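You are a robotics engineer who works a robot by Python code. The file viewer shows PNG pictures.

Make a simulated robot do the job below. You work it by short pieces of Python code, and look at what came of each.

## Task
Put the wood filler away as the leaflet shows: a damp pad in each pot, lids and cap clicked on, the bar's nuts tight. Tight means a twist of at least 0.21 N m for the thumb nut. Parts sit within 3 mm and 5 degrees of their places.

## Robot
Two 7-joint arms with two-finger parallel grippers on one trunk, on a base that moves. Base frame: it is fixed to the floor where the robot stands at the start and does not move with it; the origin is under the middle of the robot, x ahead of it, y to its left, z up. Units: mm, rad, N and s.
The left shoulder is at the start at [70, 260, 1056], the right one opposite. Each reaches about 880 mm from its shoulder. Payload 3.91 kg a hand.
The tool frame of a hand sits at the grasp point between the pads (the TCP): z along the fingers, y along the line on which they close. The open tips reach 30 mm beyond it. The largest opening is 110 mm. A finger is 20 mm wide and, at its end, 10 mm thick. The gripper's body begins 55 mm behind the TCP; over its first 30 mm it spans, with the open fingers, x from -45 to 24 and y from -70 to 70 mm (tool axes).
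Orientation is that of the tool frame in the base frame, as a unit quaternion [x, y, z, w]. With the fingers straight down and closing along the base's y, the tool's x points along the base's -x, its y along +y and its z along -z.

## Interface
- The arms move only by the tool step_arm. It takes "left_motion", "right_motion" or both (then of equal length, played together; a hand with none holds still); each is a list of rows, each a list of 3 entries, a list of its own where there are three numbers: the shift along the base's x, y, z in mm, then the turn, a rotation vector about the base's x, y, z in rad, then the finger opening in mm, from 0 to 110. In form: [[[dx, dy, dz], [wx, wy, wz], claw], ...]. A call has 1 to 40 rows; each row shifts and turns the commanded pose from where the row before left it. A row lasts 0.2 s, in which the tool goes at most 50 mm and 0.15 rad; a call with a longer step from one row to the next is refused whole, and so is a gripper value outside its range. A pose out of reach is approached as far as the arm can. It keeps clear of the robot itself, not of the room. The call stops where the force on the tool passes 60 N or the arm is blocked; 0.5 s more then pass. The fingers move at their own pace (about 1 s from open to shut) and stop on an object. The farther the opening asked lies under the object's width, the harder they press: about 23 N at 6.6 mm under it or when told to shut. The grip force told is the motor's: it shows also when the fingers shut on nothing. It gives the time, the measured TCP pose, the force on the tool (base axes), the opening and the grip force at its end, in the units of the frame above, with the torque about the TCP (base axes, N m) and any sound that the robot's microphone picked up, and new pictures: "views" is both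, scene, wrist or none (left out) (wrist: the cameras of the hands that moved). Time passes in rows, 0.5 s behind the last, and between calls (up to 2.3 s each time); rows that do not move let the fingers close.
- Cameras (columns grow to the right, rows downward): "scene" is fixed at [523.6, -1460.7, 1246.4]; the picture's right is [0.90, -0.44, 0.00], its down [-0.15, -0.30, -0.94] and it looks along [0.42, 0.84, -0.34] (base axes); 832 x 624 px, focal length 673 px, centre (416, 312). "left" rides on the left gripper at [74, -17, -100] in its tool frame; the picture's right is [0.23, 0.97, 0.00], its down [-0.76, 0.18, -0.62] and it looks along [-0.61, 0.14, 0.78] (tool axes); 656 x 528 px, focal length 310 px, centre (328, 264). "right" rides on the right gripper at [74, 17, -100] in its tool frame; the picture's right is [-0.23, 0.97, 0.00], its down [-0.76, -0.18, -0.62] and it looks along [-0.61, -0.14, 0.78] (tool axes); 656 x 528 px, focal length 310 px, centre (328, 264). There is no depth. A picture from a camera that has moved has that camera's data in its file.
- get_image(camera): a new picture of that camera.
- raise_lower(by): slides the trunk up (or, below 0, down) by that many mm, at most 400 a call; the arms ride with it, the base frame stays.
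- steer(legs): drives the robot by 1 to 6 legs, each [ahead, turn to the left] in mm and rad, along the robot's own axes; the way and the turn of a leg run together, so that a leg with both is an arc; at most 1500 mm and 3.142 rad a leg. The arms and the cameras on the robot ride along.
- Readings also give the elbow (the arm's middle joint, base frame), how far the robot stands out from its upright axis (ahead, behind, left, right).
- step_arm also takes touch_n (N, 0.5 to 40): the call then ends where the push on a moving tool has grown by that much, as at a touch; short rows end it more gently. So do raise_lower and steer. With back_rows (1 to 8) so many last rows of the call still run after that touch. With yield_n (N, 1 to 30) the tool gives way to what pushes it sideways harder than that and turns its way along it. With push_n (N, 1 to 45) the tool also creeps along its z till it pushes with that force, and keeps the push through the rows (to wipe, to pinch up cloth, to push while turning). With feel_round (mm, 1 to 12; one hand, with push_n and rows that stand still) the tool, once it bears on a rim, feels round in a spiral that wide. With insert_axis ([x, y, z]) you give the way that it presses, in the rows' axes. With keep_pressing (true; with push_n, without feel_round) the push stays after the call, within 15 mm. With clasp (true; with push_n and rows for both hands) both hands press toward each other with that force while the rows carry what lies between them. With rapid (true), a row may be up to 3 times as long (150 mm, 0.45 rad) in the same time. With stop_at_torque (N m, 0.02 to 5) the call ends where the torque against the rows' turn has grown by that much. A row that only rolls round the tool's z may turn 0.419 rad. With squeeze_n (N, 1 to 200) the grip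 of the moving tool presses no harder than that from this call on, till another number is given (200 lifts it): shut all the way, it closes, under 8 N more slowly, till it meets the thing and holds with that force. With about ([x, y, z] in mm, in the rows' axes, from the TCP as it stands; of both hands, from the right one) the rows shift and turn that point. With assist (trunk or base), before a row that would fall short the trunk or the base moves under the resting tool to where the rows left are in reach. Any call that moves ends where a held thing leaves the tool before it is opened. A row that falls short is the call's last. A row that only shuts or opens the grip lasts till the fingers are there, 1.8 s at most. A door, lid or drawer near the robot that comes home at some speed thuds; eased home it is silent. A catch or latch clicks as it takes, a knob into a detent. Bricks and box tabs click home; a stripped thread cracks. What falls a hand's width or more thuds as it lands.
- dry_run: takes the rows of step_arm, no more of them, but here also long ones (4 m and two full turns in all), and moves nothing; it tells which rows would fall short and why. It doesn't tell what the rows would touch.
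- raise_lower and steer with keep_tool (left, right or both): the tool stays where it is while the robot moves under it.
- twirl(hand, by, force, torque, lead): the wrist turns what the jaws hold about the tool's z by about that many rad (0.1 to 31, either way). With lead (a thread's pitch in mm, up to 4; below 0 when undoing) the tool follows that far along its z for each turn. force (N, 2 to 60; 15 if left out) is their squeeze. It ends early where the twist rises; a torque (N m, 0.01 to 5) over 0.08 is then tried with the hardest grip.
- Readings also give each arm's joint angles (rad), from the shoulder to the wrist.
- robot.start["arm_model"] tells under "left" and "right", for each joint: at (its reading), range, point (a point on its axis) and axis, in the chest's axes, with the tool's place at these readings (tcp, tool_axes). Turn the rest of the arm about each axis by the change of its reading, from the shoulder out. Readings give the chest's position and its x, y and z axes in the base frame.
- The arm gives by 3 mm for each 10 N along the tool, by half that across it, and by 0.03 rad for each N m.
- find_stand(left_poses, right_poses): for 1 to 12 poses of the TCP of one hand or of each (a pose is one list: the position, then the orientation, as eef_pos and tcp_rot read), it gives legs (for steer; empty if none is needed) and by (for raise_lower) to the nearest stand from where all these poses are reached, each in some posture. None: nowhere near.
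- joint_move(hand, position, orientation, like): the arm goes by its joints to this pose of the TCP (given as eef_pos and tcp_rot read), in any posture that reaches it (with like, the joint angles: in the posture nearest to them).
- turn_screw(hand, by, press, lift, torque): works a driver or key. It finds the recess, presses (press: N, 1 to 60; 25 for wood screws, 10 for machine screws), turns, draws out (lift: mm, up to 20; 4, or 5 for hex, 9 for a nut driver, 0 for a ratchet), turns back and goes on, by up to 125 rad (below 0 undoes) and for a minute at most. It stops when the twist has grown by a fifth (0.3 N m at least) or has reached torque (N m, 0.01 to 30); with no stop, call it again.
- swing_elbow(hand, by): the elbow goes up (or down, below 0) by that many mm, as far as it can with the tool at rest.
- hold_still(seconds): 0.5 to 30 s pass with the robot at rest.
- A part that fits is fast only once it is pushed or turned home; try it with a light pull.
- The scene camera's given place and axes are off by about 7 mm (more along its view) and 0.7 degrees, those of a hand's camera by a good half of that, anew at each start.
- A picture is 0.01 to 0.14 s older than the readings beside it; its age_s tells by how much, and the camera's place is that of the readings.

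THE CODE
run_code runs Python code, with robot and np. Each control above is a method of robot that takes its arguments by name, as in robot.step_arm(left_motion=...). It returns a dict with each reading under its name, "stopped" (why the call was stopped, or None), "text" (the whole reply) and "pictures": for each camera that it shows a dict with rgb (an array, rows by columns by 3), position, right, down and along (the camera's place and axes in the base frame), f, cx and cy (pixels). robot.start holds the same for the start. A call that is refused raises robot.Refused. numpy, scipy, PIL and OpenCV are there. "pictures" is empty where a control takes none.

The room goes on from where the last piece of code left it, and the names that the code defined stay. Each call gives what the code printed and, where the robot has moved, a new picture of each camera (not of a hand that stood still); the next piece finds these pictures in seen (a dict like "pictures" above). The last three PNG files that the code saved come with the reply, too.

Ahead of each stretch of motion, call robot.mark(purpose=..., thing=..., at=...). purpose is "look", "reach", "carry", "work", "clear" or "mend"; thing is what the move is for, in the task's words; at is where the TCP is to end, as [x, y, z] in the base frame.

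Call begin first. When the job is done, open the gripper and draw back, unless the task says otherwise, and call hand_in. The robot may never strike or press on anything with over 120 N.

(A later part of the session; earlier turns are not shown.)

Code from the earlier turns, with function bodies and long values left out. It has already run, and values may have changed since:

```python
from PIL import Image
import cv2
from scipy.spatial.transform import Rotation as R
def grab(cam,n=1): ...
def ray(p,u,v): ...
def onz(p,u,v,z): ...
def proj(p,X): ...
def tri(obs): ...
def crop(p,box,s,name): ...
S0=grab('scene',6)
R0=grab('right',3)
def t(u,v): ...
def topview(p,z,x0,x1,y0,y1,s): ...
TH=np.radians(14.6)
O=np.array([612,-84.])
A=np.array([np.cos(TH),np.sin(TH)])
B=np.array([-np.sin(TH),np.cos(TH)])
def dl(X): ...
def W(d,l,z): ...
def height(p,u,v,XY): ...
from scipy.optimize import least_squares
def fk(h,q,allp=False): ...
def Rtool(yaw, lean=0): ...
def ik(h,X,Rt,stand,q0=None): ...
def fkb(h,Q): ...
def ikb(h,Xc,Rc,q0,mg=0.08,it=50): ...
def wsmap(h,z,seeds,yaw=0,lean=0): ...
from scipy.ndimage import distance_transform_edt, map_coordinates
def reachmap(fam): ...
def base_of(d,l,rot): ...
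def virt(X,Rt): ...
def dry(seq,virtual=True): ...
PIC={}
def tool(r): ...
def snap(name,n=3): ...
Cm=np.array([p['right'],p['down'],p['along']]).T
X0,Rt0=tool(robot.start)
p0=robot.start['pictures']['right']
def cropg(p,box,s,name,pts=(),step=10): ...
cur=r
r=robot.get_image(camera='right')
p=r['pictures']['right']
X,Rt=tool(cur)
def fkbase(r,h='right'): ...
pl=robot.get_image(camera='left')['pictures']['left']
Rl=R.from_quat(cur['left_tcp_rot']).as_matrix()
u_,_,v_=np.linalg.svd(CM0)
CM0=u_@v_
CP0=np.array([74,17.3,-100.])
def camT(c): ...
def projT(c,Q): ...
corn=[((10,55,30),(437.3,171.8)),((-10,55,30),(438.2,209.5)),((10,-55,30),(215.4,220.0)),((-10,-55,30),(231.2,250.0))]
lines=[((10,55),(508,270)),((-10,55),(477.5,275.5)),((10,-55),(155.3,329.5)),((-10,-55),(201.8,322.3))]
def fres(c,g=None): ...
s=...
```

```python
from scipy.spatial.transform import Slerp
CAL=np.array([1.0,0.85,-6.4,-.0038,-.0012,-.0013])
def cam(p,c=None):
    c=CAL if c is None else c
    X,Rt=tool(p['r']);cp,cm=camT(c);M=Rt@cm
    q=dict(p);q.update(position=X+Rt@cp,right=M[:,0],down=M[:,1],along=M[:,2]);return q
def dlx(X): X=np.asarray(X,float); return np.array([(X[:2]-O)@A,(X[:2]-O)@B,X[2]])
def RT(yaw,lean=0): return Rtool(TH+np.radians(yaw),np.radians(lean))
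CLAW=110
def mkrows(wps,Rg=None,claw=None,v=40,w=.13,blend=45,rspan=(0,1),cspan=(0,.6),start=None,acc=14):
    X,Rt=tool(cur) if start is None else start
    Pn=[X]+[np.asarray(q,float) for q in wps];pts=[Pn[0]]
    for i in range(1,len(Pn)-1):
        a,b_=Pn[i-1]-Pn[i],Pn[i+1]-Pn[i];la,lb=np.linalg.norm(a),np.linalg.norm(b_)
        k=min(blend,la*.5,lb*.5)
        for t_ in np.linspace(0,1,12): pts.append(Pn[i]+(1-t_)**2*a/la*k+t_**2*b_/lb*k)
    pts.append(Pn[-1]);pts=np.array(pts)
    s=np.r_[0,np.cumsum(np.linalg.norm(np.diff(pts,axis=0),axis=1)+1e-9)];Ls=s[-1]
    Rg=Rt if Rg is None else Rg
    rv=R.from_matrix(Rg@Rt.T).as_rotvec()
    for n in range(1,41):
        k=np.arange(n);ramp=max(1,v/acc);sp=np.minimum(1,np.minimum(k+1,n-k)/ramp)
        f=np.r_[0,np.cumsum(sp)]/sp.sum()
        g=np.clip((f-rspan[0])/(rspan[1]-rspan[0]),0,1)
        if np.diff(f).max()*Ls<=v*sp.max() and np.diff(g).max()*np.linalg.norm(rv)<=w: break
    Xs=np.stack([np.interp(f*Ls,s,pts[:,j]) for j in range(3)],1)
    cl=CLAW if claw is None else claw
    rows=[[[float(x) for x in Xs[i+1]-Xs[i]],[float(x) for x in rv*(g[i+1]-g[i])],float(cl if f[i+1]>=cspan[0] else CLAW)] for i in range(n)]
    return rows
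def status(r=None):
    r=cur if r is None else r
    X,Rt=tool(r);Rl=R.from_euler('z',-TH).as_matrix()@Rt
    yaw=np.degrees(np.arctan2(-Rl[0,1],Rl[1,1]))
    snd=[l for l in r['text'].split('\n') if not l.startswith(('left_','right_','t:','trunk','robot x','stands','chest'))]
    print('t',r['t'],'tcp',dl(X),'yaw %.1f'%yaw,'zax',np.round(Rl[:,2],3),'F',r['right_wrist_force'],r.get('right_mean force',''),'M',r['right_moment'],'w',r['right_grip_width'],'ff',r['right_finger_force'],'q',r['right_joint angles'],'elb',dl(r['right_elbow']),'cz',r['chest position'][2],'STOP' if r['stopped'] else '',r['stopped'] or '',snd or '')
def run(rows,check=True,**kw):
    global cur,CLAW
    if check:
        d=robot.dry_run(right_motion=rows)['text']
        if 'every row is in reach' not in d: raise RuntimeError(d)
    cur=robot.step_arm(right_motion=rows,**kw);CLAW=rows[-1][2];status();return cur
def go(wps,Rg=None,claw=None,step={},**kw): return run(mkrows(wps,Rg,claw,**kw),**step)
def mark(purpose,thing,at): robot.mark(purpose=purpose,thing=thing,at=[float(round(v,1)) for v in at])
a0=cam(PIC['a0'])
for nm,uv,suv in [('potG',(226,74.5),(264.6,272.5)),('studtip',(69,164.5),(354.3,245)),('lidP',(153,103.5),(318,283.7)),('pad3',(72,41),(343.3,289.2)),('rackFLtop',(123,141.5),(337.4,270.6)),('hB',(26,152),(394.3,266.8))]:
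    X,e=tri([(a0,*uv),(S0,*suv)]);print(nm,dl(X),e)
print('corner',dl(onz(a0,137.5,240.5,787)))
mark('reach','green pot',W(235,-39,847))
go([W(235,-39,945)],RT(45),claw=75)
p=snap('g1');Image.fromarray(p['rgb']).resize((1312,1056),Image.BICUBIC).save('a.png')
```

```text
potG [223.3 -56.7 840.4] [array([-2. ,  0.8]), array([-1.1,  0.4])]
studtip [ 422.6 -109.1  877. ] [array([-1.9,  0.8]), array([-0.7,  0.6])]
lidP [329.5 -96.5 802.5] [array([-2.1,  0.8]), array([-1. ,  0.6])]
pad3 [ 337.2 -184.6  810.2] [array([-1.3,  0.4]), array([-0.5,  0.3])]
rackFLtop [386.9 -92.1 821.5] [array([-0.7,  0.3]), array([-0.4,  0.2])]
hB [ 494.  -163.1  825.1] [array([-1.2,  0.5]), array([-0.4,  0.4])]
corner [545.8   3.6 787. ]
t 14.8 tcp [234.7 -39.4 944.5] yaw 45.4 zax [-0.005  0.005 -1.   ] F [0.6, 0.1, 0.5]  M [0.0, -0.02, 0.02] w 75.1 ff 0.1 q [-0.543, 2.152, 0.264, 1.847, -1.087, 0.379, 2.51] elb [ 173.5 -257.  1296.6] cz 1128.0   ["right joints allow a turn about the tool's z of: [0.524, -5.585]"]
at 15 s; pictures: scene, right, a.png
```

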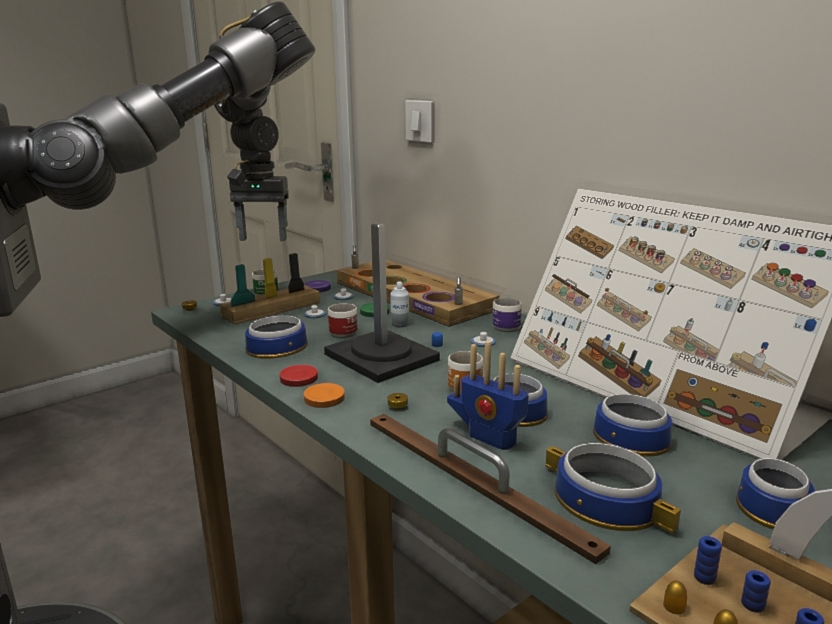

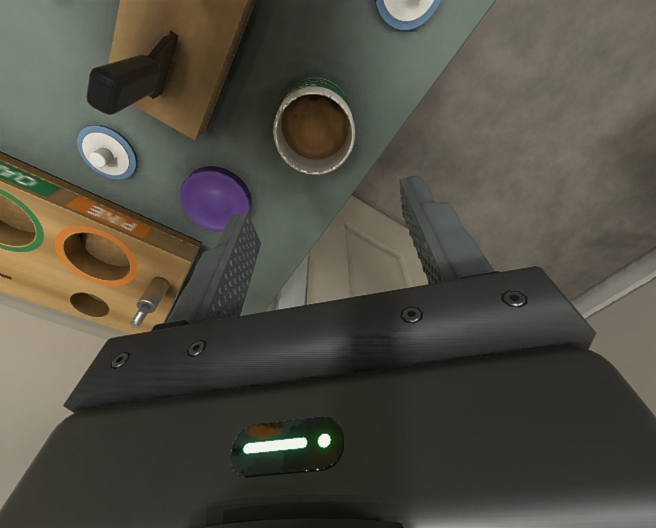

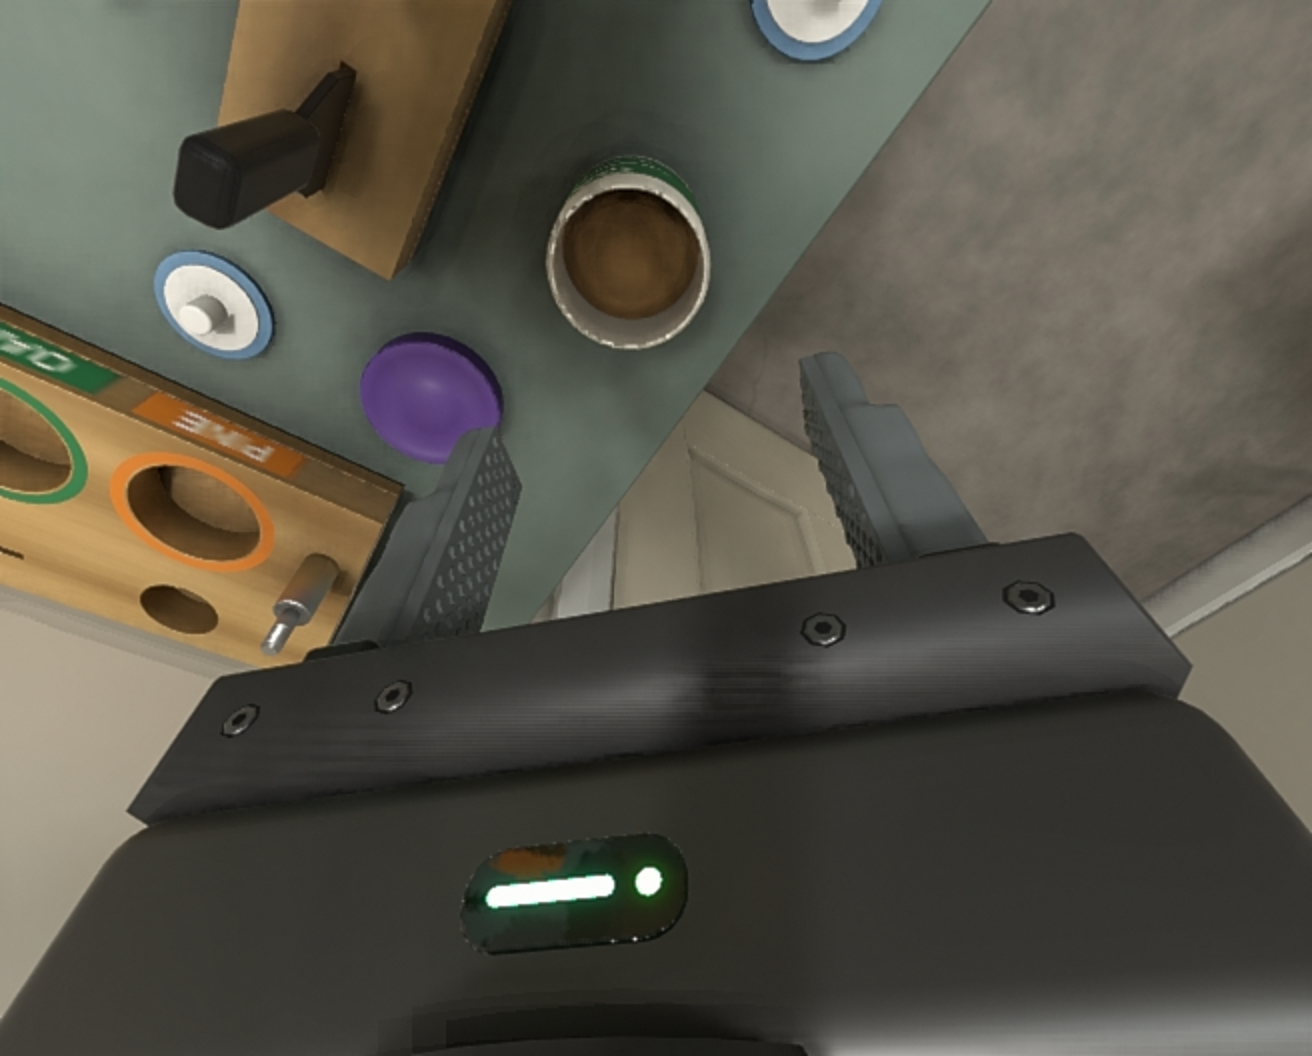

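```python
from scipy.ndimage import gaussian_filter
def circ(c,ang): return np.stack([c[0]+c[3]*np.cos(ang),c[1]+c[3]*np.sin(ang),np.full_like(ang,c[2])],1)
def samp(p,uv):
    im=p['avg'];return np.stack([map_coordinates(im[...,k],[uv[...,1]-.5,uv[...,0]-.5],order=1,mode='nearest') for k in range(3)],-1)
def edges(p,c,w=3,f=None,arc=None,N=72,thr=4,mask=None):
    # f: feature of colour that is HIGH inside the circle; None: any strongest edge. arc: 'far'/'near' side from the camera, with half width
    ang=np.linspace(0,2*np.pi,N,endpoint=False)
    if arc:
        a0_=np.arctan2(*(np.array(c[:2])-p['position'][:2])[::-1])+(np.pi if arc[0]=='near' else 0)
        ang=a0_+np.radians(np.linspace(-arc[1],arc[1],int(N*arc[1]/180)+1))
    uv=proj(p,circ(c,ang));tg=proj(p,circ(c,ang+.01))-uv;n=np.c_[tg[:,1],-tg[:,0]];n/=np.linalg.norm(n,axis=1)[:,None]
    n*=np.sign(((uv-proj(p,c[:3]))*n).sum(1))[:,None];tg/=np.linalg.norm(tg,axis=1)[:,None]
    ss=np.arange(-w-1,w+1.01,.25)
    pr=np.mean([samp(p,uv[:,None]+ss[None,:,None]*n[:,None]+k*tg[:,None]) for k in (-.7,0,.7)],0)
    if f is None: g=np.linalg.norm(gaussian_filter(pr,(0,2,0),order=(0,1,0)),axis=2)*4
    elif f=='ridge': g=-gaussian_filter(pr.mean(2),(0,3),order=(0,2))*16
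    else: g=-gaussian_filter(f(pr),(0,2),order=(0,1))*4
    out=[];H,Wd=p['avg'].shape[:2]
    for i in range(len(uv)):
        j=4+np.argmax(g[i,4:-4])
        if g[i,j]<thr or j in (4,len(ss)-5): continue
        dd=g[i,j-1]-2*g[i,j]+g[i,j+1];o=ss[j]+(.125*(g[i,j-1]-g[i,j+1])/dd if dd<0 else 0)
        q=uv[i]+o*n[i]
        if 2<q[0]<Wd-2 and 2<q[1]<H-2 and (mask is None or mask(q)): out.append(q)
    return np.array(out).reshape(-1,2)
def back(p,uv,z):
    d=p['along']+np.outer((uv[:,0]-p['cx'])/p['f'],p['right'])+np.outer((uv[:,1]-p['cy'])/p['f'],p['down'])
    s=(z-p['position'][2])/d[:,2];return p['position']+d*s[:,None],s/p['f']
def cres(p,uv,c):
    X,sc=back(p,uv,c[2]);return (np.hypot(X[:,0]-c[0],X[:,1]-c[1])-c[3])/sc
def fitc(p,c,ws=(5,2.5,1.5),free=(0,1,3),**kw):
    c=np.array(c,float);free=list(free)
    for w in ws:
        uv=edges(p,c,w,**kw)
        def f(x): k=c.copy();k[free]=x;return cres(p,uv,k)
        s=least_squares(f,c[free],loss='cauchy',f_scale=.4);c[free]=s.x
    k=np.abs(s.fun)<.8
    return c,uv[k],np.sqrt(np.mean(s.fun[k]**2))
def seed(p,u,v,z,r): return np.r_[onz(p,u,v,z),r]
def show(p,sets,name,s=4,box=None,cs=()):
    al=np.concatenate([np.atleast_2d(x) for x in sets])
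    if box is None: box=(max(0,int(al[:,0].min())-12),max(0,int(al[:,1].min())-12),int(al[:,0].max())+12,int(al[:,1].max())+12)
    cropg(p,box,s,name,al,step=20 if s<6 else 10)
F_or=lambda c:c[...,0]*.6-c[...,1]*.9+c[...,2]*.1
F_gr=lambda c:c[...,1]-c[...,0]
F_rd=lambda c:c[...,0]-1.3*c[...,1]
F_pu=lambda c:c[...,2]-c[...,1]
F_bl=lambda c:c[...,2]-c[...,0]
F_w=lambda c:c.mean(-1)
F_k=lambda c:-c.mean(-1)
OBS=[];CIR={}
def obs(pn,name,u=None,v=None,z=None,r=None,keep=True,**kw):
    p=cam(PIC[pn]);c0=CIR[name] if u is None else seed(p,u,v,CIR[name][2] if z is None else z,CIR[name][3] if r is None else r)
    c,uv,e=fitc(p,c0,**kw);print(pn,name,dl(c[:3]),'r %.2f n %d e %.2f'%(c[3],len(uv),e))
    if keep:
        OBS[:]=[o for o in OBS if o[:2]!=(pn,name)];OBS.append((pn,name,uv));CIR.setdefault(name,c)
    return uv if keep else (c,uv)
U=[obs('a0','potG',225.5,74.5,840,24.5,f='ridge'),obs('a0','ringO',46.5,111.5,821,31,f=F_or),obs('a0','hB',26,152,821,15,f=F_k),obs('a0','lidP',153.5,103.5,800,27,f=F_pu,arc=('far',100)),obs('a0','pad3',80.5,39.5,793,21,f=F_bl,arc=('far',100))]
show(cam(PIC['a0']),U,'a.png',5)
U=[obs('g1','potG',314.3,134,840,24.5,f='ridge'),obs('g1','ringO',96,255.5,821,31,f=F_or),obs('g1','hB',89.5,304.5,821,15,f=F_k),obs('g1','lidP',215,201,800,27,f=F_pu,arc=('far',100),mask=lambda q:q[0]<226 or q[1]<211),obs('g1','pad3',106.5,153,793,21,f=F_bl,arc=('far',100)),obs('g1','ringG',5,221,821,31,f=F_gr)]
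show(cam(PIC['g1']),U,'b.png',4)
```

```text
a0 potG [223.6 -54.7 840. ] r 24.94 n 72 e 0.15
a0 ringO [ 425.7 -165.6  821. ] r 33.99 n 72 e 0.15
a0 hB [ 496.2 -163.4  821. ] r 18.00 n 72 e 0.09
a0 lidP [329.5 -94.5 800. ] r 29.87 n 41 e 0.08
a0 pad3 [ 337.9 -184.9  793. ] r 21.76 n 41 e 0.13
g1 potG [224.6 -53.8 840. ] r 25.20 n 71 e 0.21
g1 ringO [ 428.9 -165.5  821. ] r 34.36 n 72 e 0.16
g1 hB [ 500.1 -163.   821. ] r 18.16 n 71 e 0.17
g1 lidP [331.3 -94.  800. ] r 30.01 n 28 e 0.07
g1 pad3 [ 339.6 -185.   793. ] r 22.04 n 41 e 0.08
g1 ringG [ 428.4 -242.3  821. ] r 33.80 n 34 e 0.09
at 15 s; pictures: a.png, b.png
```

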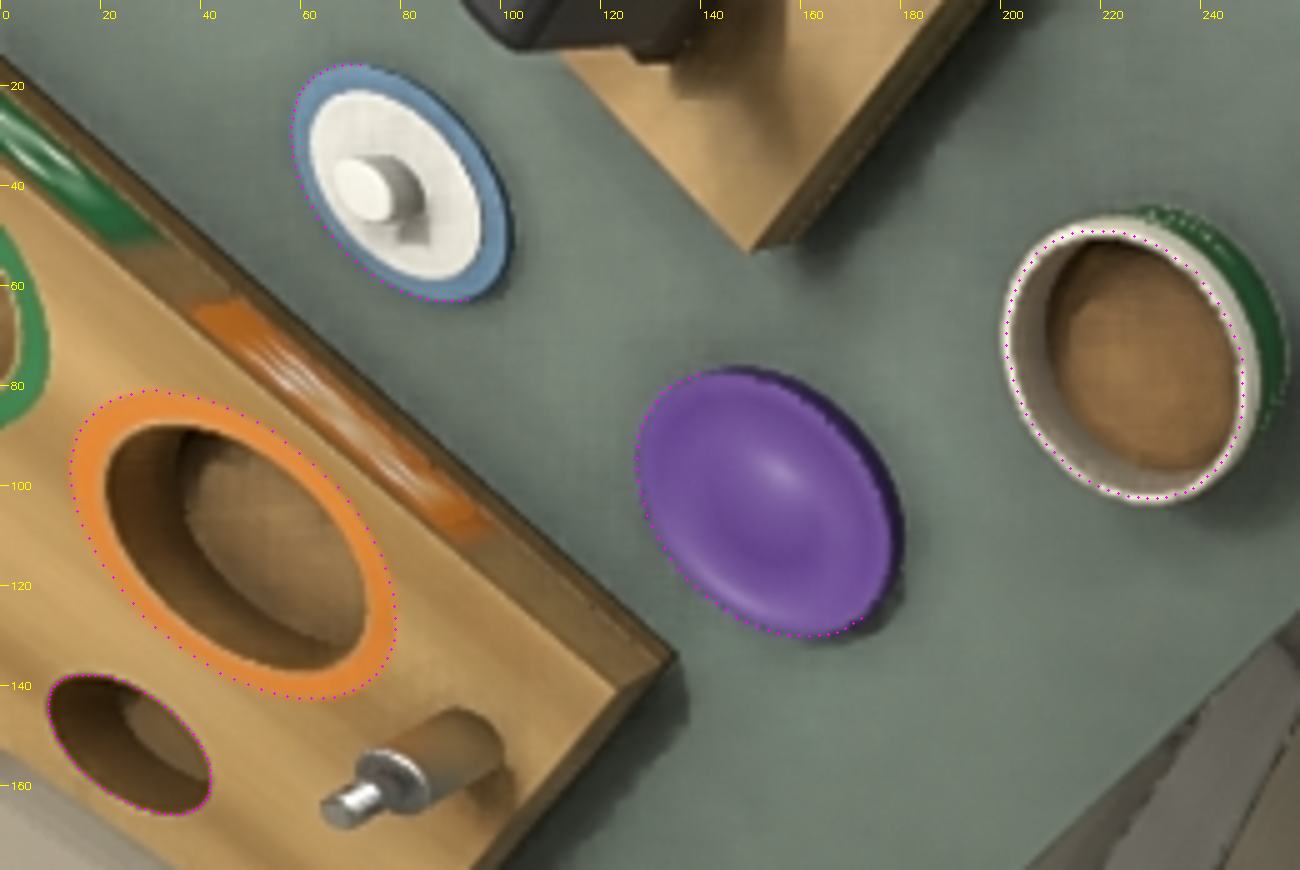

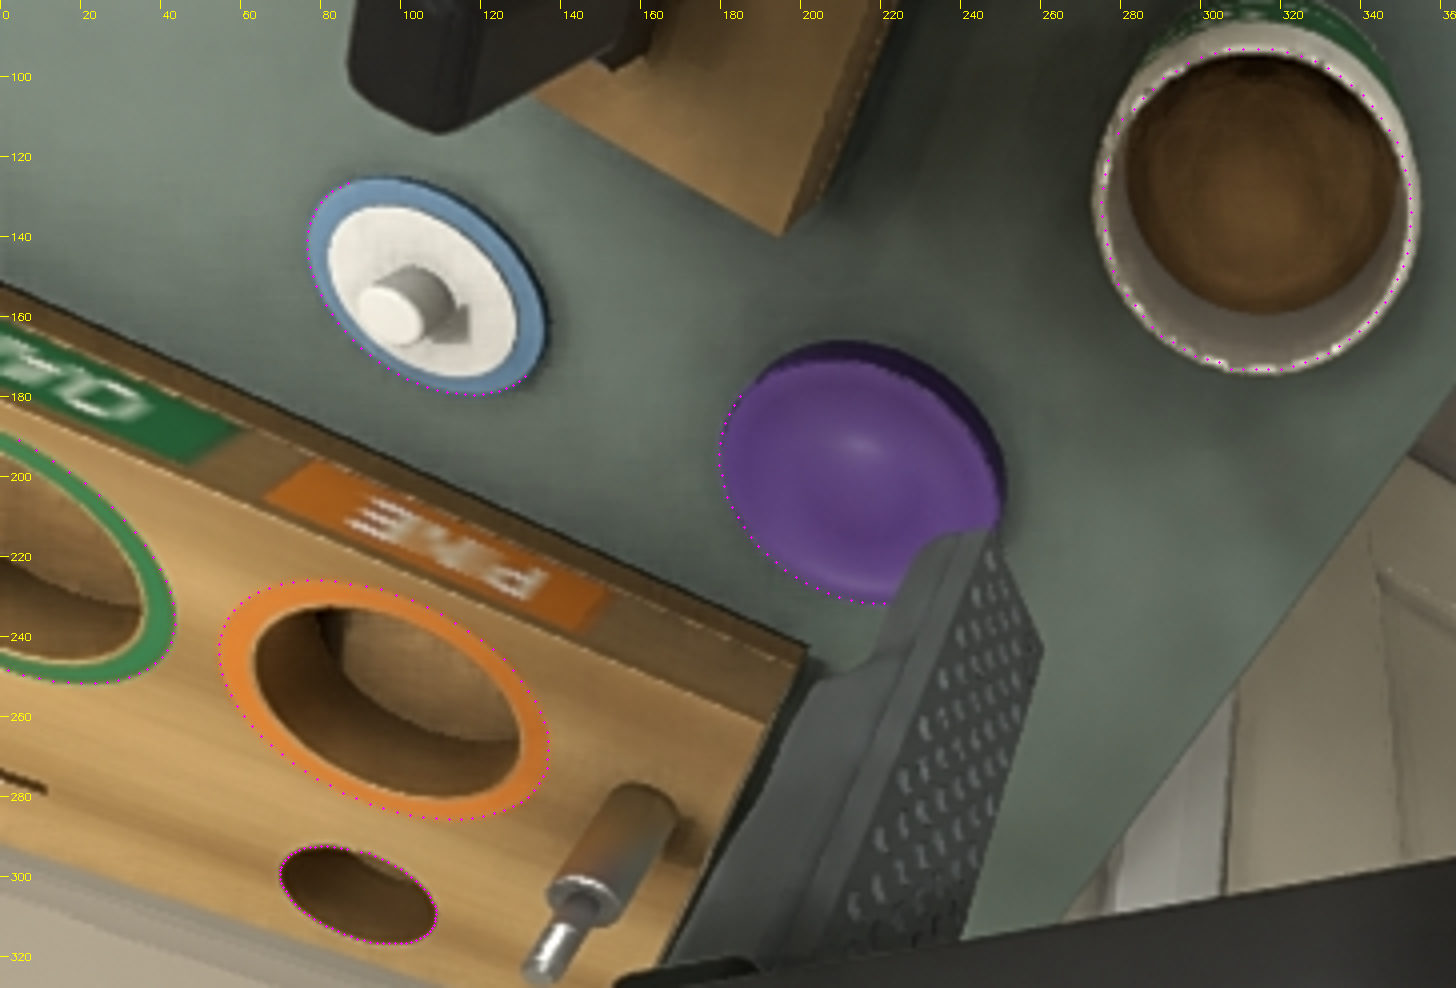

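```python
PIC['r0']=dict(R0,r={k:v for k,v in robot.start.items() if k not in('pictures','arm_model')})
PIC['S']=S0
POBS=[];PTS={};DP={};SC=np.zeros(6);FG=np.array([10,55,30.]);SAME=[('ringO','ringG','ringR','ringP','hB')];ZPRI={}
def camd(pn,c=None,dp=None,sc=None):
    p=PIC[pn];c=CAL if c is None else c
    if 'r' not in p:
        sc=SC if sc is None else sc
        M=R.from_rotvec(sc[3:]).as_matrix()@np.array([p['right'],p['down'],p['along']]).T;u_,_,v_=np.linalg.svd(M);M=u_@v_;pos=p['position']+sc[:3]
    else:
        dp=DP.get(pn,np.zeros(6)) if dp is None else dp
        X,Rt=tool(p['r']);Rt=R.from_rotvec(dp[3:]).as_matrix()@Rt;cp,cm=camT(c);M=Rt@cm;pos=X+dp[:3]+Rt@cp
    q=dict(p);q.update(position=pos,right=M[:,0],down=M[:,1],along=M[:,2]);return q
def pobs(name,*lst):
    for pn,u,v in lst:
        POBS[:]=[o for o in POBS if o[:2]!=(pn,name)];POBS.append((pn,name,np.array([u,v],float)))
    o=[(camd(pn),*uv) for pn,n,uv in POBS if n==name]
    if len(o)>1: PTS[name]=tri(o)[0]
def bundle(verbose=True,only=None):
    global CAL,SC,FG
    pns=sorted({o[0] for o in OBS+POBS if 'r' in PIC[o[0]]});cn=sorted({o[1] for o in OBS});qn=sorted(PTS)
    x0=np.r_[CAL,FG,SC,np.concatenate([DP.get(k,np.zeros(6)) for k in pns]),np.concatenate([CIR[k] for k in cn]),np.concatenate([PTS[k] for k in qn]+[[]])]
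    def un(x):
        i=15;dp={k:x[i+6*j:i+6*j+6] for j,k in enumerate(pns)};i+=6*len(pns)
        ci={k:x[i+4*j:i+4*j+4] for j,k in enumerate(cn)};i+=4*len(cn)
        return x[:6],x[6:9],x[9:15],dp,ci,{k:x[i+3*j:i+3*j+3] for j,k in enumerate(qn)}
    def f(x):
        c,fg,sc,dp,ci,pt=un(x)
        C={k:camd(k,c,dp.get(k),sc) for k in {o[0] for o in OBS+POBS}}
        res=[fres(c,fg)/.4,c[:3]/4,c[3:]/.007,(fg-[10,55,30])/[.5,.2,.5],sc[:3]/10,sc[3:]/.012]
        res+=[dp[k]/np.array([.5,.5,.5,.0012,.0012,.0012]) for k in pns]
        for pn,n,uv in OBS: res.append(cres(C[pn],uv[::2],ci[n])/(.25*np.sqrt(max(len(uv)/2,5)/5)))
        for pn,n,uv in POBS:
            if n in pt: res.append((proj(C[pn],pt[n])-uv)/.6)
        for grp in SAME:
            g=[ci[k][2] if k in ci else pt[k][2] for k in grp if k in ci or k in pt]
            if len(g)>1: res.append((np.array(g)-np.mean(g))/.15)
        for k,(z,sd) in ZPRI.items():
            if k in ci or k in pt: res.append([((ci[k] if k in ci else pt[k])[2]-z)/sd])
        return np.concatenate(res)
    s=least_squares(f,x0,x_scale='jac',max_nfev=12,method='lm') if False else least_squares(f,x0,x_scale='jac',max_nfev=8)
    CAL,FG,SC,dp,ci,pt=un(s.x);DP.update(dp);CIR.update(ci);PTS.update(pt)
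    sd=un(np.sqrt(np.diag(np.linalg.pinv(s.jac.T@s.jac))))
    print('cost',round(s.cost,1),'CAL',np.round(CAL,4),'sd',np.round(sd[0],4),'FG',np.round(FG,2),'SC',np.round(SC,3))
    if verbose:
        for k in cn:
            if only is None or k in only: print(' ',k,dl(CIR[k][:3]),'r %.2f'%CIR[k][3],'sd',np.round(sd[4][k],1))
        for k in qn:
            if only is None or k in only: print(' ',k,dl(PTS[k]),'sd',np.round(sd[5][k],1))
        print({k:np.round(v*[1,1,1,1e3,1e3,1e3],1).tolist() for k,v in list(dp.items()) if only is None or k in only})
np.set_printoptions(suppress=True,linewidth=200)
pobs('standBL',('a0',150,52.7),('g1',195,140))
pobs('rackFLbot',('a0',135.5,134),('g1',202,242.5),('S',337.3,283.5))
pobs('studLtip',('a0',68.3,164.6),('g1',135.2,323.8),('S',354.3,245))
pobs('knob3',('a0',72.5,41),('g1',97.8,160),('S',343.3,289.2))
pobs('potGc',('a0',225.5,74.7),('g1',314,133),('S',264.6,272.5),('r0',609.7,325))
pobs('knob1',('a0',299.8,15.8),('r0',605,266.6),('S',223,295.3))
pobs('tabFL',('r0',647.7,164.5),('S',152,313))
bundle()
```

```text
cost 16.7 CAL [ 1.0068  1.1408 -6.6291 -0.0022 -0.0011 -0.0001] sd [0.3456 0.2708 0.7301 0.0014 0.0018 0.0015] FG [ 9.71 54.95 30.11] SC [-0.268  7.023 -0.146  0.004  0.009 -0.001]
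  hB [ 492.  -161.8  827.1] r 17.77 sd [1.9 0.9 1.7 0.1]
  lidP [328.1 -94.  804.9] r 29.58 sd [1.5 0.7 2.3 0.2]
  pad3 [ 336.1 -183.4  798.4] r 21.61 sd [1.7 0.9 2.5 0.2]
  potG [223.  -54.5 845. ] r 24.66 sd [0.7 0.6 1.7 0.2]
  ringG [ 421.7 -239.   827.1] r 33.03 sd [1.7 1.1 1.8 0.3]
  ringO [ 422.3 -164.   827.1] r 33.59 sd [1.6 0.8 1.7 0.2]
  knob1 [128.7 -44.  813.6] sd [0.8 0.7 1.7]
  knob3 [ 333.8 -182.1  814.6] sd [1.4 0.9 1.9]
  potGc [220.9 -55.8 846.3] sd [0.7 0.6 1.6]
  rackFLbot [381.5 -90.9 796.7] sd [1.7 0.9 2.1]
  standBL [ 274.4 -121.7  825.6] sd [4.3 1.  8.8]
  studLtip [ 418.6 -108.   881.2] sd [2.  0.8 1.8]
  tabFL [ -0.1  10.6 792.2] sd [1.7 2.6 3.1]
{'a0': [0.4, 0.2, 0.0, 0.2, -0.1, 0.9], 'g1': [-0.4, -0.1, 0.0, -0.1, -0.3, -0.7], 'r0': [-0.0, -0.1, -0.1, -0.3, 0.1, -0.2]}
at 15 s; pictures: none, as the robot has not moved
```

```python
p=camd('a0')
c,uv,e=fitc(p,np.r_[CIR['ringO'][:3],26.5],f=lambda c:-c[...,0]);print('hole',dl(c[:3]),c[3],e)
for z in (797,800,803,806):
    X,_=back(p,np.array([[36.5,100.],[42,115],[50,124.5],[60,130.]]),z);print(z,np.round(np.hypot(*(X[:,:2]-c[:2]).T),1))
p=camd('g1')
c2,uv,e=fitc(p,seed(p,314.3,125,825,23),f=lambda c:c[...,0]-1.3*c[...,2],arc=('far',70),free=(2,3),ws=(6,3)) if False else (None,None,None)
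for z in (818,822,826,830):
    X,_=back(p,np.array([[314,159.3],[290,148],[339,147.5]]),z);print('fill',z,np.round(np.hypot(*(X[:,:2]-CIR['potG'][:2]).T),1))
G=CIR['potG']
mark('reach','green pot',[*G[:2],859])
go([[*G[:2],900],[*G[:2],859]],RT(45),v=25)
p=snap('g2');run([[[0,0,0],[0,0,0],0]])
p=snap('g3');Image.fromarray(np.hstack([PIC['g2']['rgb'],PIC['g3']['rgb']])).save('a.png')
```

```text
hole [ 421.9 -163.9  827.1] 27.01292579121822 0.1194305112064827
797 [31.7 34.5 35.7 33.5]
800 [29.4 31.9 33.1 31.4]
803 [27.3 29.2 30.7 29.4]
806 [25.2 26.6 28.2 27.5]
fill 818 [24.5 24.9 23.3]
fill 822 [23.  23.7 22.3]
fill 826 [21.6 22.6 21.3]
fill 830 [20.2 21.5 20.4]
t 16.4 tcp [224.  -54.  859.2] yaw 45.0 zax [ 0.007 -0.002 -1.   ] F [1.0, 0.2, 0.5]  M [0.01, -0.03, 0.01] w 75.1 ff 0.1 q [-0.721, 2.08, 0.257, 1.904, -0.96, 0.188, 2.555] elb [ 191.9 -252.3 1249.5] cz 1128.0   ["right joints allow a turn about the tool's z of: [0.349, -5.76]"]
t 17.5 tcp [224.1 -53.5 858.8] yaw 45.0 zax [ 0.004 -0.001 -1.   ] F [0.7, -0.2, 1.0] [0.17, -0.21, 0.03] M [0.02, -0.02, 0.04] w 51.2 ff 23.3 q [-0.723, 2.08, 0.258, 1.902, -0.958, 0.19, 2.555] elb [ 191.9 -252.3 1249.5] cz 1128.0   ["right joints allow a turn about the tool's z of: [0.349, -5.76]"]
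at 18 s; pictures: scene, right, a.png
```

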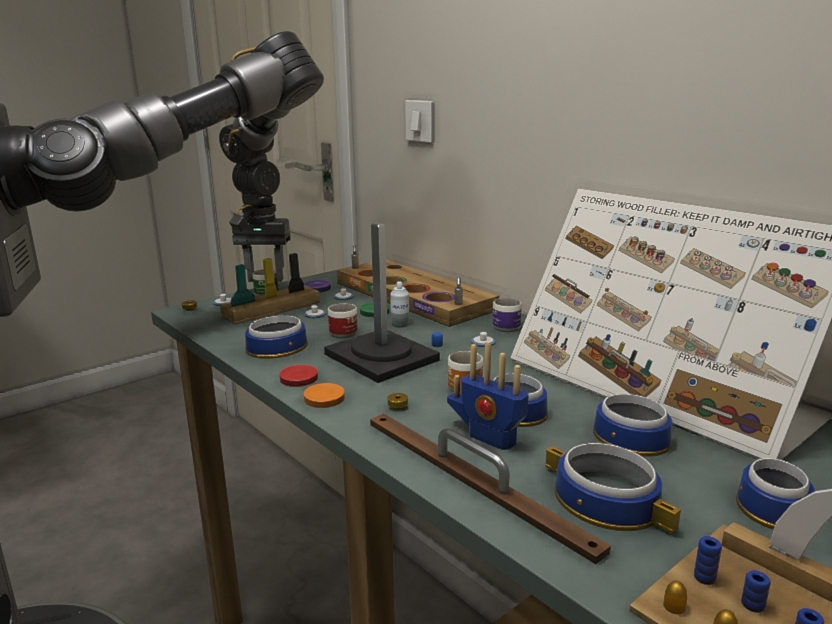

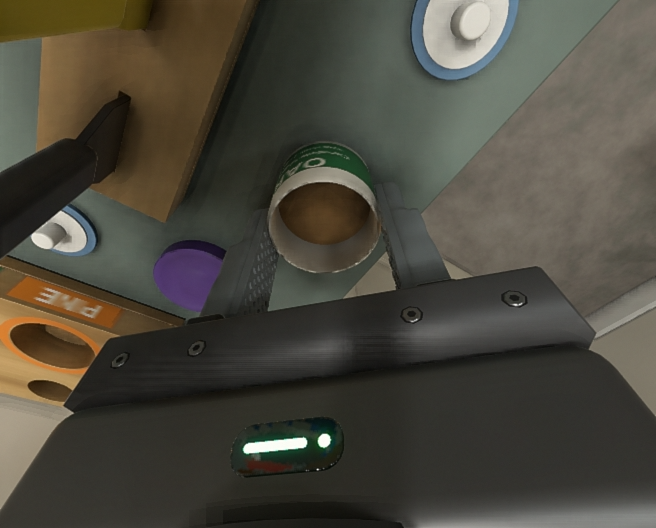

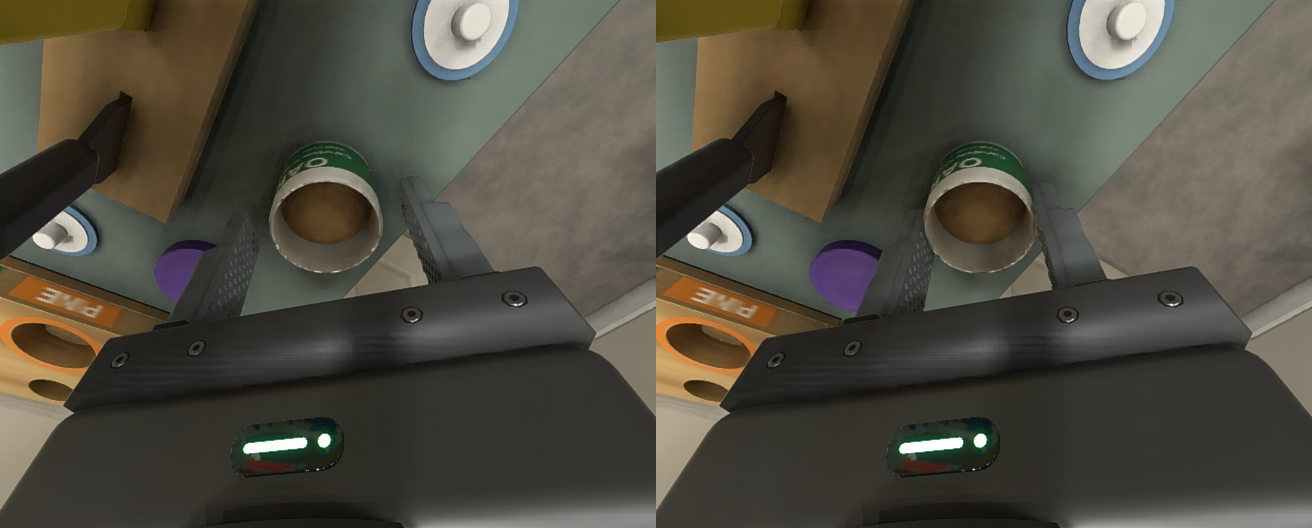

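```python
def cam(p):
    for k,v in PIC.items():
        if v is p: return camd(k)
U=[obs('g2','potG',f='ridge'),obs('g2','pad3',f=F_bl,arc=('far',100),mask=lambda q:q[0]>80 and q[1]>215),obs('g2','ringO',f=F_or,mask=lambda q:q[0]<78 or q[1]<335)]
obs('g2','pad1',464.5,27,798.4,21.6,f=F_bl,arc=('far',100));obs('a0','pad1',f=F_bl,arc=('far',100));obs('g1','pad1',f=F_bl,arc=('far',100))
SAME.append(('pad1','pad2','pad3','pad4'))
bundle()
def held(pn,c0,**kw):
    # circle of a held thing: returns centre in the tool frame
    p=camd(pn);c,uv,e=fitc(p,c0,**kw);X,Rt=tool(p['r']);dp=DP.get(pn,np.zeros(6))
    o=Rt.T@(c[:3]-X-dp[:3]);print('held',np.round(o,2),'r %.2f e %.2f n %d'%(c[3],e,len(uv)));return o,uv
off,uv=held('g3',CIR['potG'],f='ridge',free=(0,1,2))
H=CIR['ringG'];Rg=RT(45);tgt=np.array([H[0],H[1],0])-(Rg@off)*[1,1,0]
mark('carry','green pot',tgt+[0,0,871])
go([[*G[:2],950],W(330,-95,955),tgt+[0,0,950],tgt+[0,0,915]],Rg)
p=snap('g4');Image.fromarray(p['rgb'][:380]).resize((1312,760),Image.BICUBIC).save('a.png')
```

```text
g2 potG [223.9 -53.9 845. ] r 24.64 n 65 e 0.24
g2 pad3 [ 337.8 -183.4  798.4] r 21.77 n 8 e 0.06
g2 ringO [ 425.  -163.7  827.1] r 33.96 n 43 e 0.24
g2 pad1 [128.9 -43.9 798.4] r 21.72 n 24 e 0.06
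a0 pad1 [129.1 -44.4 798.4] r 21.55 n 27 e 0.05
g1 pad1 [128.1 -44.5 798.4] r 21.88 n 13 e 0.06
cost 26.7 CAL [ 1.138   1.0842 -6.5707 -0.0025 -0.0021 -0.0004] sd [0.3191 0.2435 0.7224 0.0012 0.0014 0.0014] FG [ 9.72 54.96 30.1 ] SC [ 0.274  8.127 -0.385  0.005  0.008 -0.001]
  hB [ 490.8 -160.9  828.5] r 17.69 sd [1.2 0.7 1.1 0.1]
  lidP [327.5 -93.5 806.5] r 29.46 sd [1.2 0.5 1.8 0.2]
  pad1 [128.8 -44.4 799.5] r 21.68 sd [0.5 0.4 1.2 0.2]
  pad3 [ 335.8 -182.6  799.5] r 21.54 sd [0.9 0.6 1.2 0.1]
  potG [223.1 -54.3 845.7] r 24.52 sd [0.5 0.4 1.  0.1]
  ringG [ 420.8 -237.8  828.5] r 32.91 sd [1.1 0.8 1.1 0.3]
  ringO [ 421.4 -163.1  828.5] r 33.44 sd [1.  0.6 1.1 0.1]
  knob1 [128.8 -43.9 814.1] sd [0.7 0.6 1.6]
  knob3 [ 333.8 -181.6  815.2] sd [1.4 0.7 1.8]
  potGc [221.1 -55.6 846.8] sd [0.6 0.5 1.6]
  rackFLbot [381.4 -90.5 797.4] sd [1.6 0.7 2. ]
  standBL [ 273.6 -120.9  828.1] sd [4.2 0.9 8.5]
  studLtip [ 418.3 -107.6  881.8] sd [1.9 0.7 1.6]
  tabFL [  0.1  10.7 792.5] sd [1.7 2.6 3.1]
{'a0': [0.5, 0.1, 0.1, -0.1, 0.1, 1.6], 'g1': [-0.3, 0.2, 0.1, -0.2, -1.2, -0.4], 'g2': [-0.3, -0.2, -0.1, 0.6, 0.6, -1.0], 'r0': [0.0, -0.1, -0.1, -0.3, 0.1, -0.2]}
held [ 0.59 -0.55 13.4 ] r 24.52 e 0.21 n 54
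t 20.4 tcp [ 420.9 -238.1  915.7] yaw 44.9 zax [ 0.001 -0.002 -1.   ] F [-0.7, 0.3, -0.3]  M [0.03, 0.05, 0.0] w 51.2 ff 23.5 q [-0.483, 1.976, -0.175, 1.114, -1.084, 0.613, 1.677] elb [ 189.4 -312.6 1241.6] cz 1128.0   ["right joints allow a turn about the tool's z of: [1.571, -6.109]"]
at 20 s; pictures: scene, right, a.png
```

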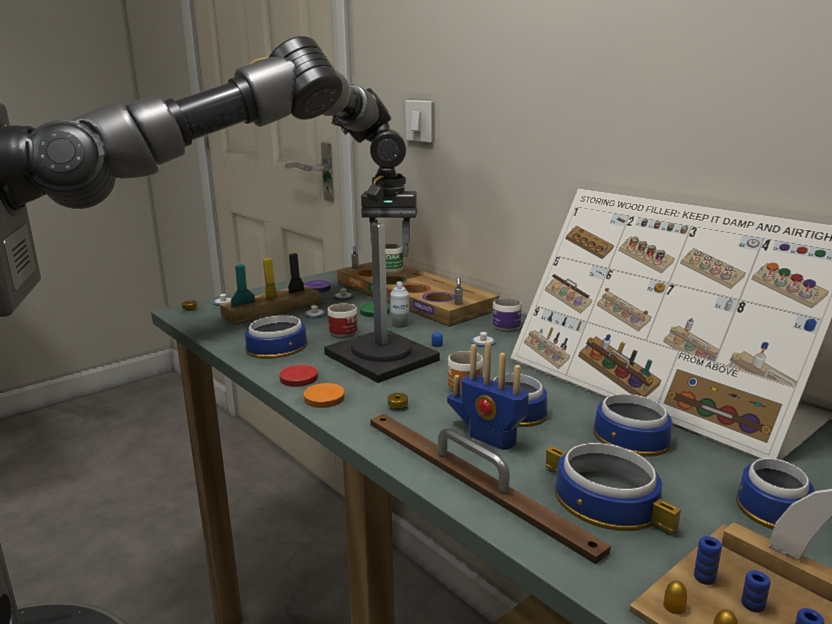

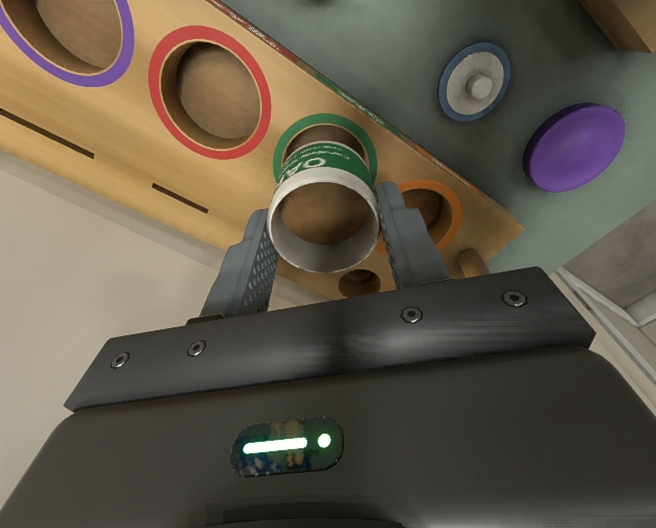

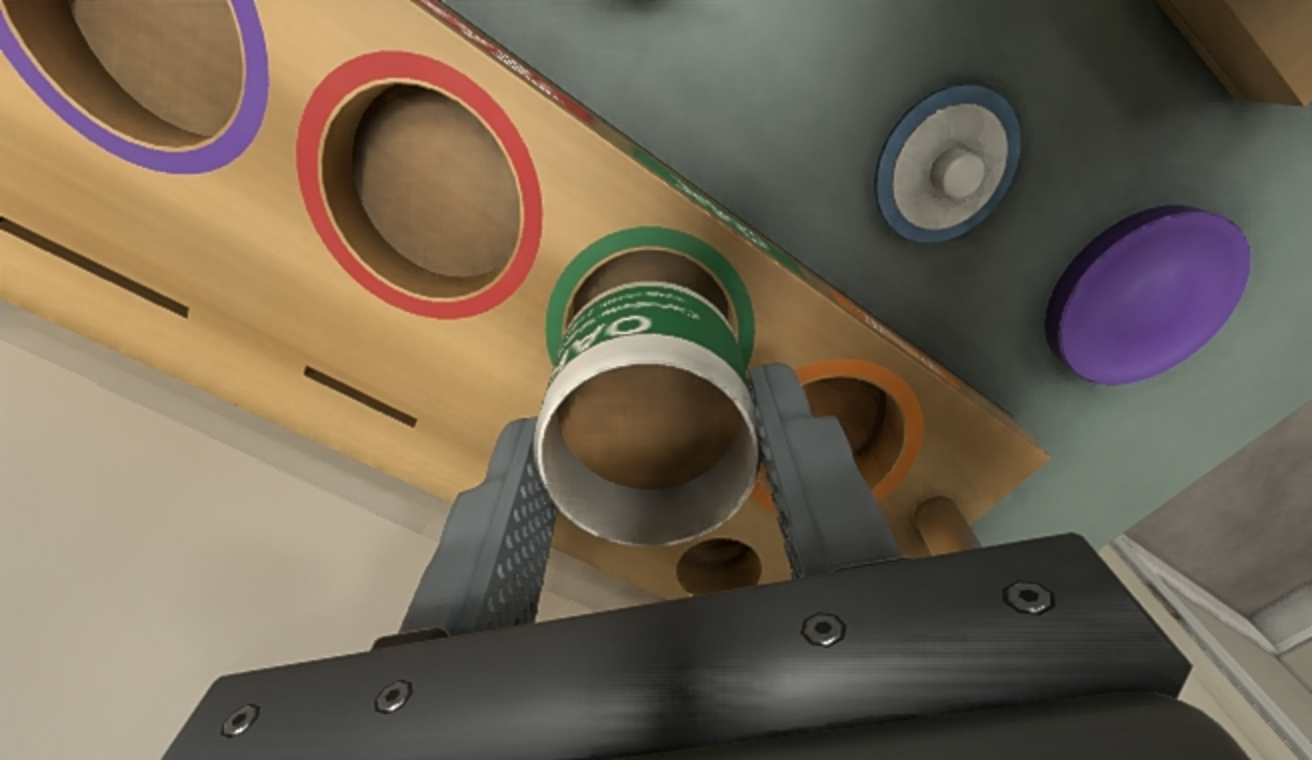

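```python
U=[obs('g4','ringG',f=F_gr,arc=('near',85)),obs('g4','ringR',209,95,828.5,33.3,f=F_rd),obs('g4','ringP',62,20,828.5,33.3,f=F_pu,ws=(9,4,2,1.5)),obs('g4','ringO',f=F_or,mask=lambda q:q[0]>440 or (q[1]<195 and q[0]>402)),
obs('g4','hB',f=F_k,mask=lambda q:q[1]<292 and (q[1]>274 or q[0]>360)),obs('g4','pad3',f=F_bl,arc=('far',100)),obs('g4','lidP',f=F_pu,arc=('far',100))]
pobs('knob3',('g4',480.5,86.8))
bundle()
off,uv=held('g4',np.r_[tool(cur)[0]+tool(cur)[1]@off,24.52],f='ridge',free=(0,1,2))
show(camd('g4'),U+[uv],'a.png',2,box=(0,0,656,330))
```

```text
g4 ringG [ 420.9 -238.8  828.5] r 33.41 n 35 e 0.06
g4 ringR [ 420.3 -314.1  828.5] r 33.43 n 72 e 0.10
g4 ringP [ 419.8 -389.1  828.5] r 33.40 n 35 e 0.08
g4 ringO [ 421.5 -163.3  828.5] r 33.63 n 31 e 0.17
g4 hB [ 491.8 -161.5  828.5] r 17.99 n 37 e 0.11
g4 pad3 [ 334.6 -182.1  799.5] r 21.67 n 41 e 0.09
g4 lidP [326.9 -93.  806.5] r 29.43 n 41 e 0.10
cost 39.1 CAL [ 1.1048  1.3851 -6.5345 -0.001  -0.002   0.001 ] sd [0.3091 0.1996 0.7186 0.001  0.0013 0.0011] FG [ 9.72 54.98 30.1 ] SC [-0.563  2.797 -1.076  0.006  0.01  -0.002]
  hB [ 491.3 -161.9  828.8] r 17.80 sd [0.6 0.5 0.9 0.1]
  lidP [327.5 -94.1 807.2] r 29.33 sd [0.5 0.4 0.9 0.1]
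  pad1 [129.2 -44.6 800.8] r 21.42 sd [0.4 0.4 0.9 0.2]
  pad3 [ 335.1 -182.8  800.8] r 21.51 sd [0.5 0.4 0.9 0.1]
  potG [223.  -54.6 846.4] r 24.45 sd [0.4 0.4 0.9 0.1]
  ringG [ 420.7 -238.8  829. ] r 33.17 sd [0.6 0.5 0.9 0.1]
  ringO [ 421.5 -163.8  829. ] r 33.48 sd [0.5 0.5 0.9 0.1]
  ringP [ 419.6 -388.5  828.9] r 33.31 sd [0.7 0.7 0.9 0.2]
  ringR [ 420.2 -313.7  828.9] r 33.30 sd [0.6 0.5 0.9 0.1]
  knob1 [129.1 -44.2 813.2] sd [0.7 0.6 1.5]
  knob3 [ 335.  -183.3  813. ] sd [0.5 0.5 1. ]
  potGc [221.5 -55.9 845.9] sd [0.6 0.5 1.5]
  rackFLbot [382.7 -91.2 796.2] sd [1.3 0.6 1.8]
  standBL [ 273.5 -121.2  828.7] sd [4.2 0.9 8.6]
  studLtip [ 419.8 -108.4  881. ] sd [1.5 0.6 1.4]
  tabFL [  0.   10.1 792.1] sd [1.6 2.6 3.1]
{'a0': [0.4, 0.0, 0.1, -0.1, -0.3, 1.3], 'g1': [-0.3, 0.0, 0.3, -0.3, -1.7, -0.8], 'g2': [-0.1, -0.3, 0.2, 0.8, 1.0, -1.3], 'g4': [0.1, 0.3, -0.5, -0.2, -0.1, 0.5], 'r0': [-0.1, -0.0, -0.1, -0.3, 0.2, 0.1]}
held [ 0.55 -0.54 13.43] r 24.52 e 0.18 n 66
at 20 s; pictures: a.png
```

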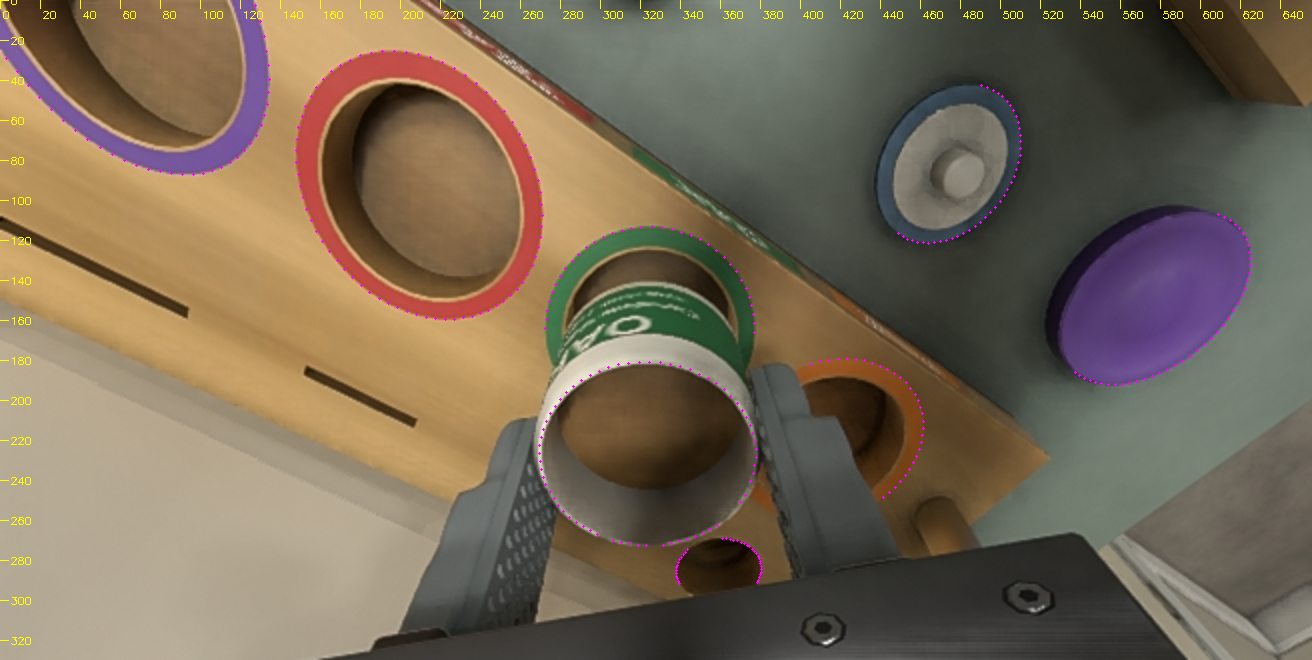

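```python
def lower(xy,z,Rg,touch=5,z1=None,step=4,**kw):
    # align during the first part, then straight down, ending at a touch
    X,Rt=tool(cur);n=max(2,int(np.ceil((X[2]-z)/step)));na=max(1,min(n-1,int((X[2]-(z1 if z1 else X[2]-12))/step)))
    rv=R.from_matrix(Rg@Rt.T).as_rotvec();dxy=np.asarray(xy[:2])-X[:2]
    rows=[[[float(dxy[0]/na*(i<na)),float(dxy[1]/na*(i<na)),float((z-X[2])/n)],[float(v/na*(i<na)) for v in rv],CLAW] for i in range(n)]
    return run(rows,touch_n=touch,**kw)
H=CIR['ringG'];Rg=RT(45);tgt=H[:3]-Rg@off-DP['g4'][:3]
lower(tgt,867,Rg,touch=5)
```

```text
t 23.8 tcp [ 421.2 -237.5  868.7] yaw 44.9 zax [ 0.001 -0.002 -1.   ] F [0.3, -0.1, 0.1]  M [-0.02, -0.01, 0.0] w 51.2 ff 22.8 q [-0.604, 1.923, -0.106, 1.115, -1.0, 0.569, 1.721] elb [ 198.3 -310.6 1214.5] cz 1127.9 STOP stopped in row 13 (right hand): the force on the tool changed by as much as was asked; the commanded pose now lies on the row's line, as far along as the tool got ["right joints allow a turn about the tool's z of: [1.571, -5.934]", "stopped in row 13 (right hand): the force on the tool changed by as much as was asked; the commanded pose now lies on the row's line, as far along as the tool got"]
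at 24 s; pictures: scene, right
```

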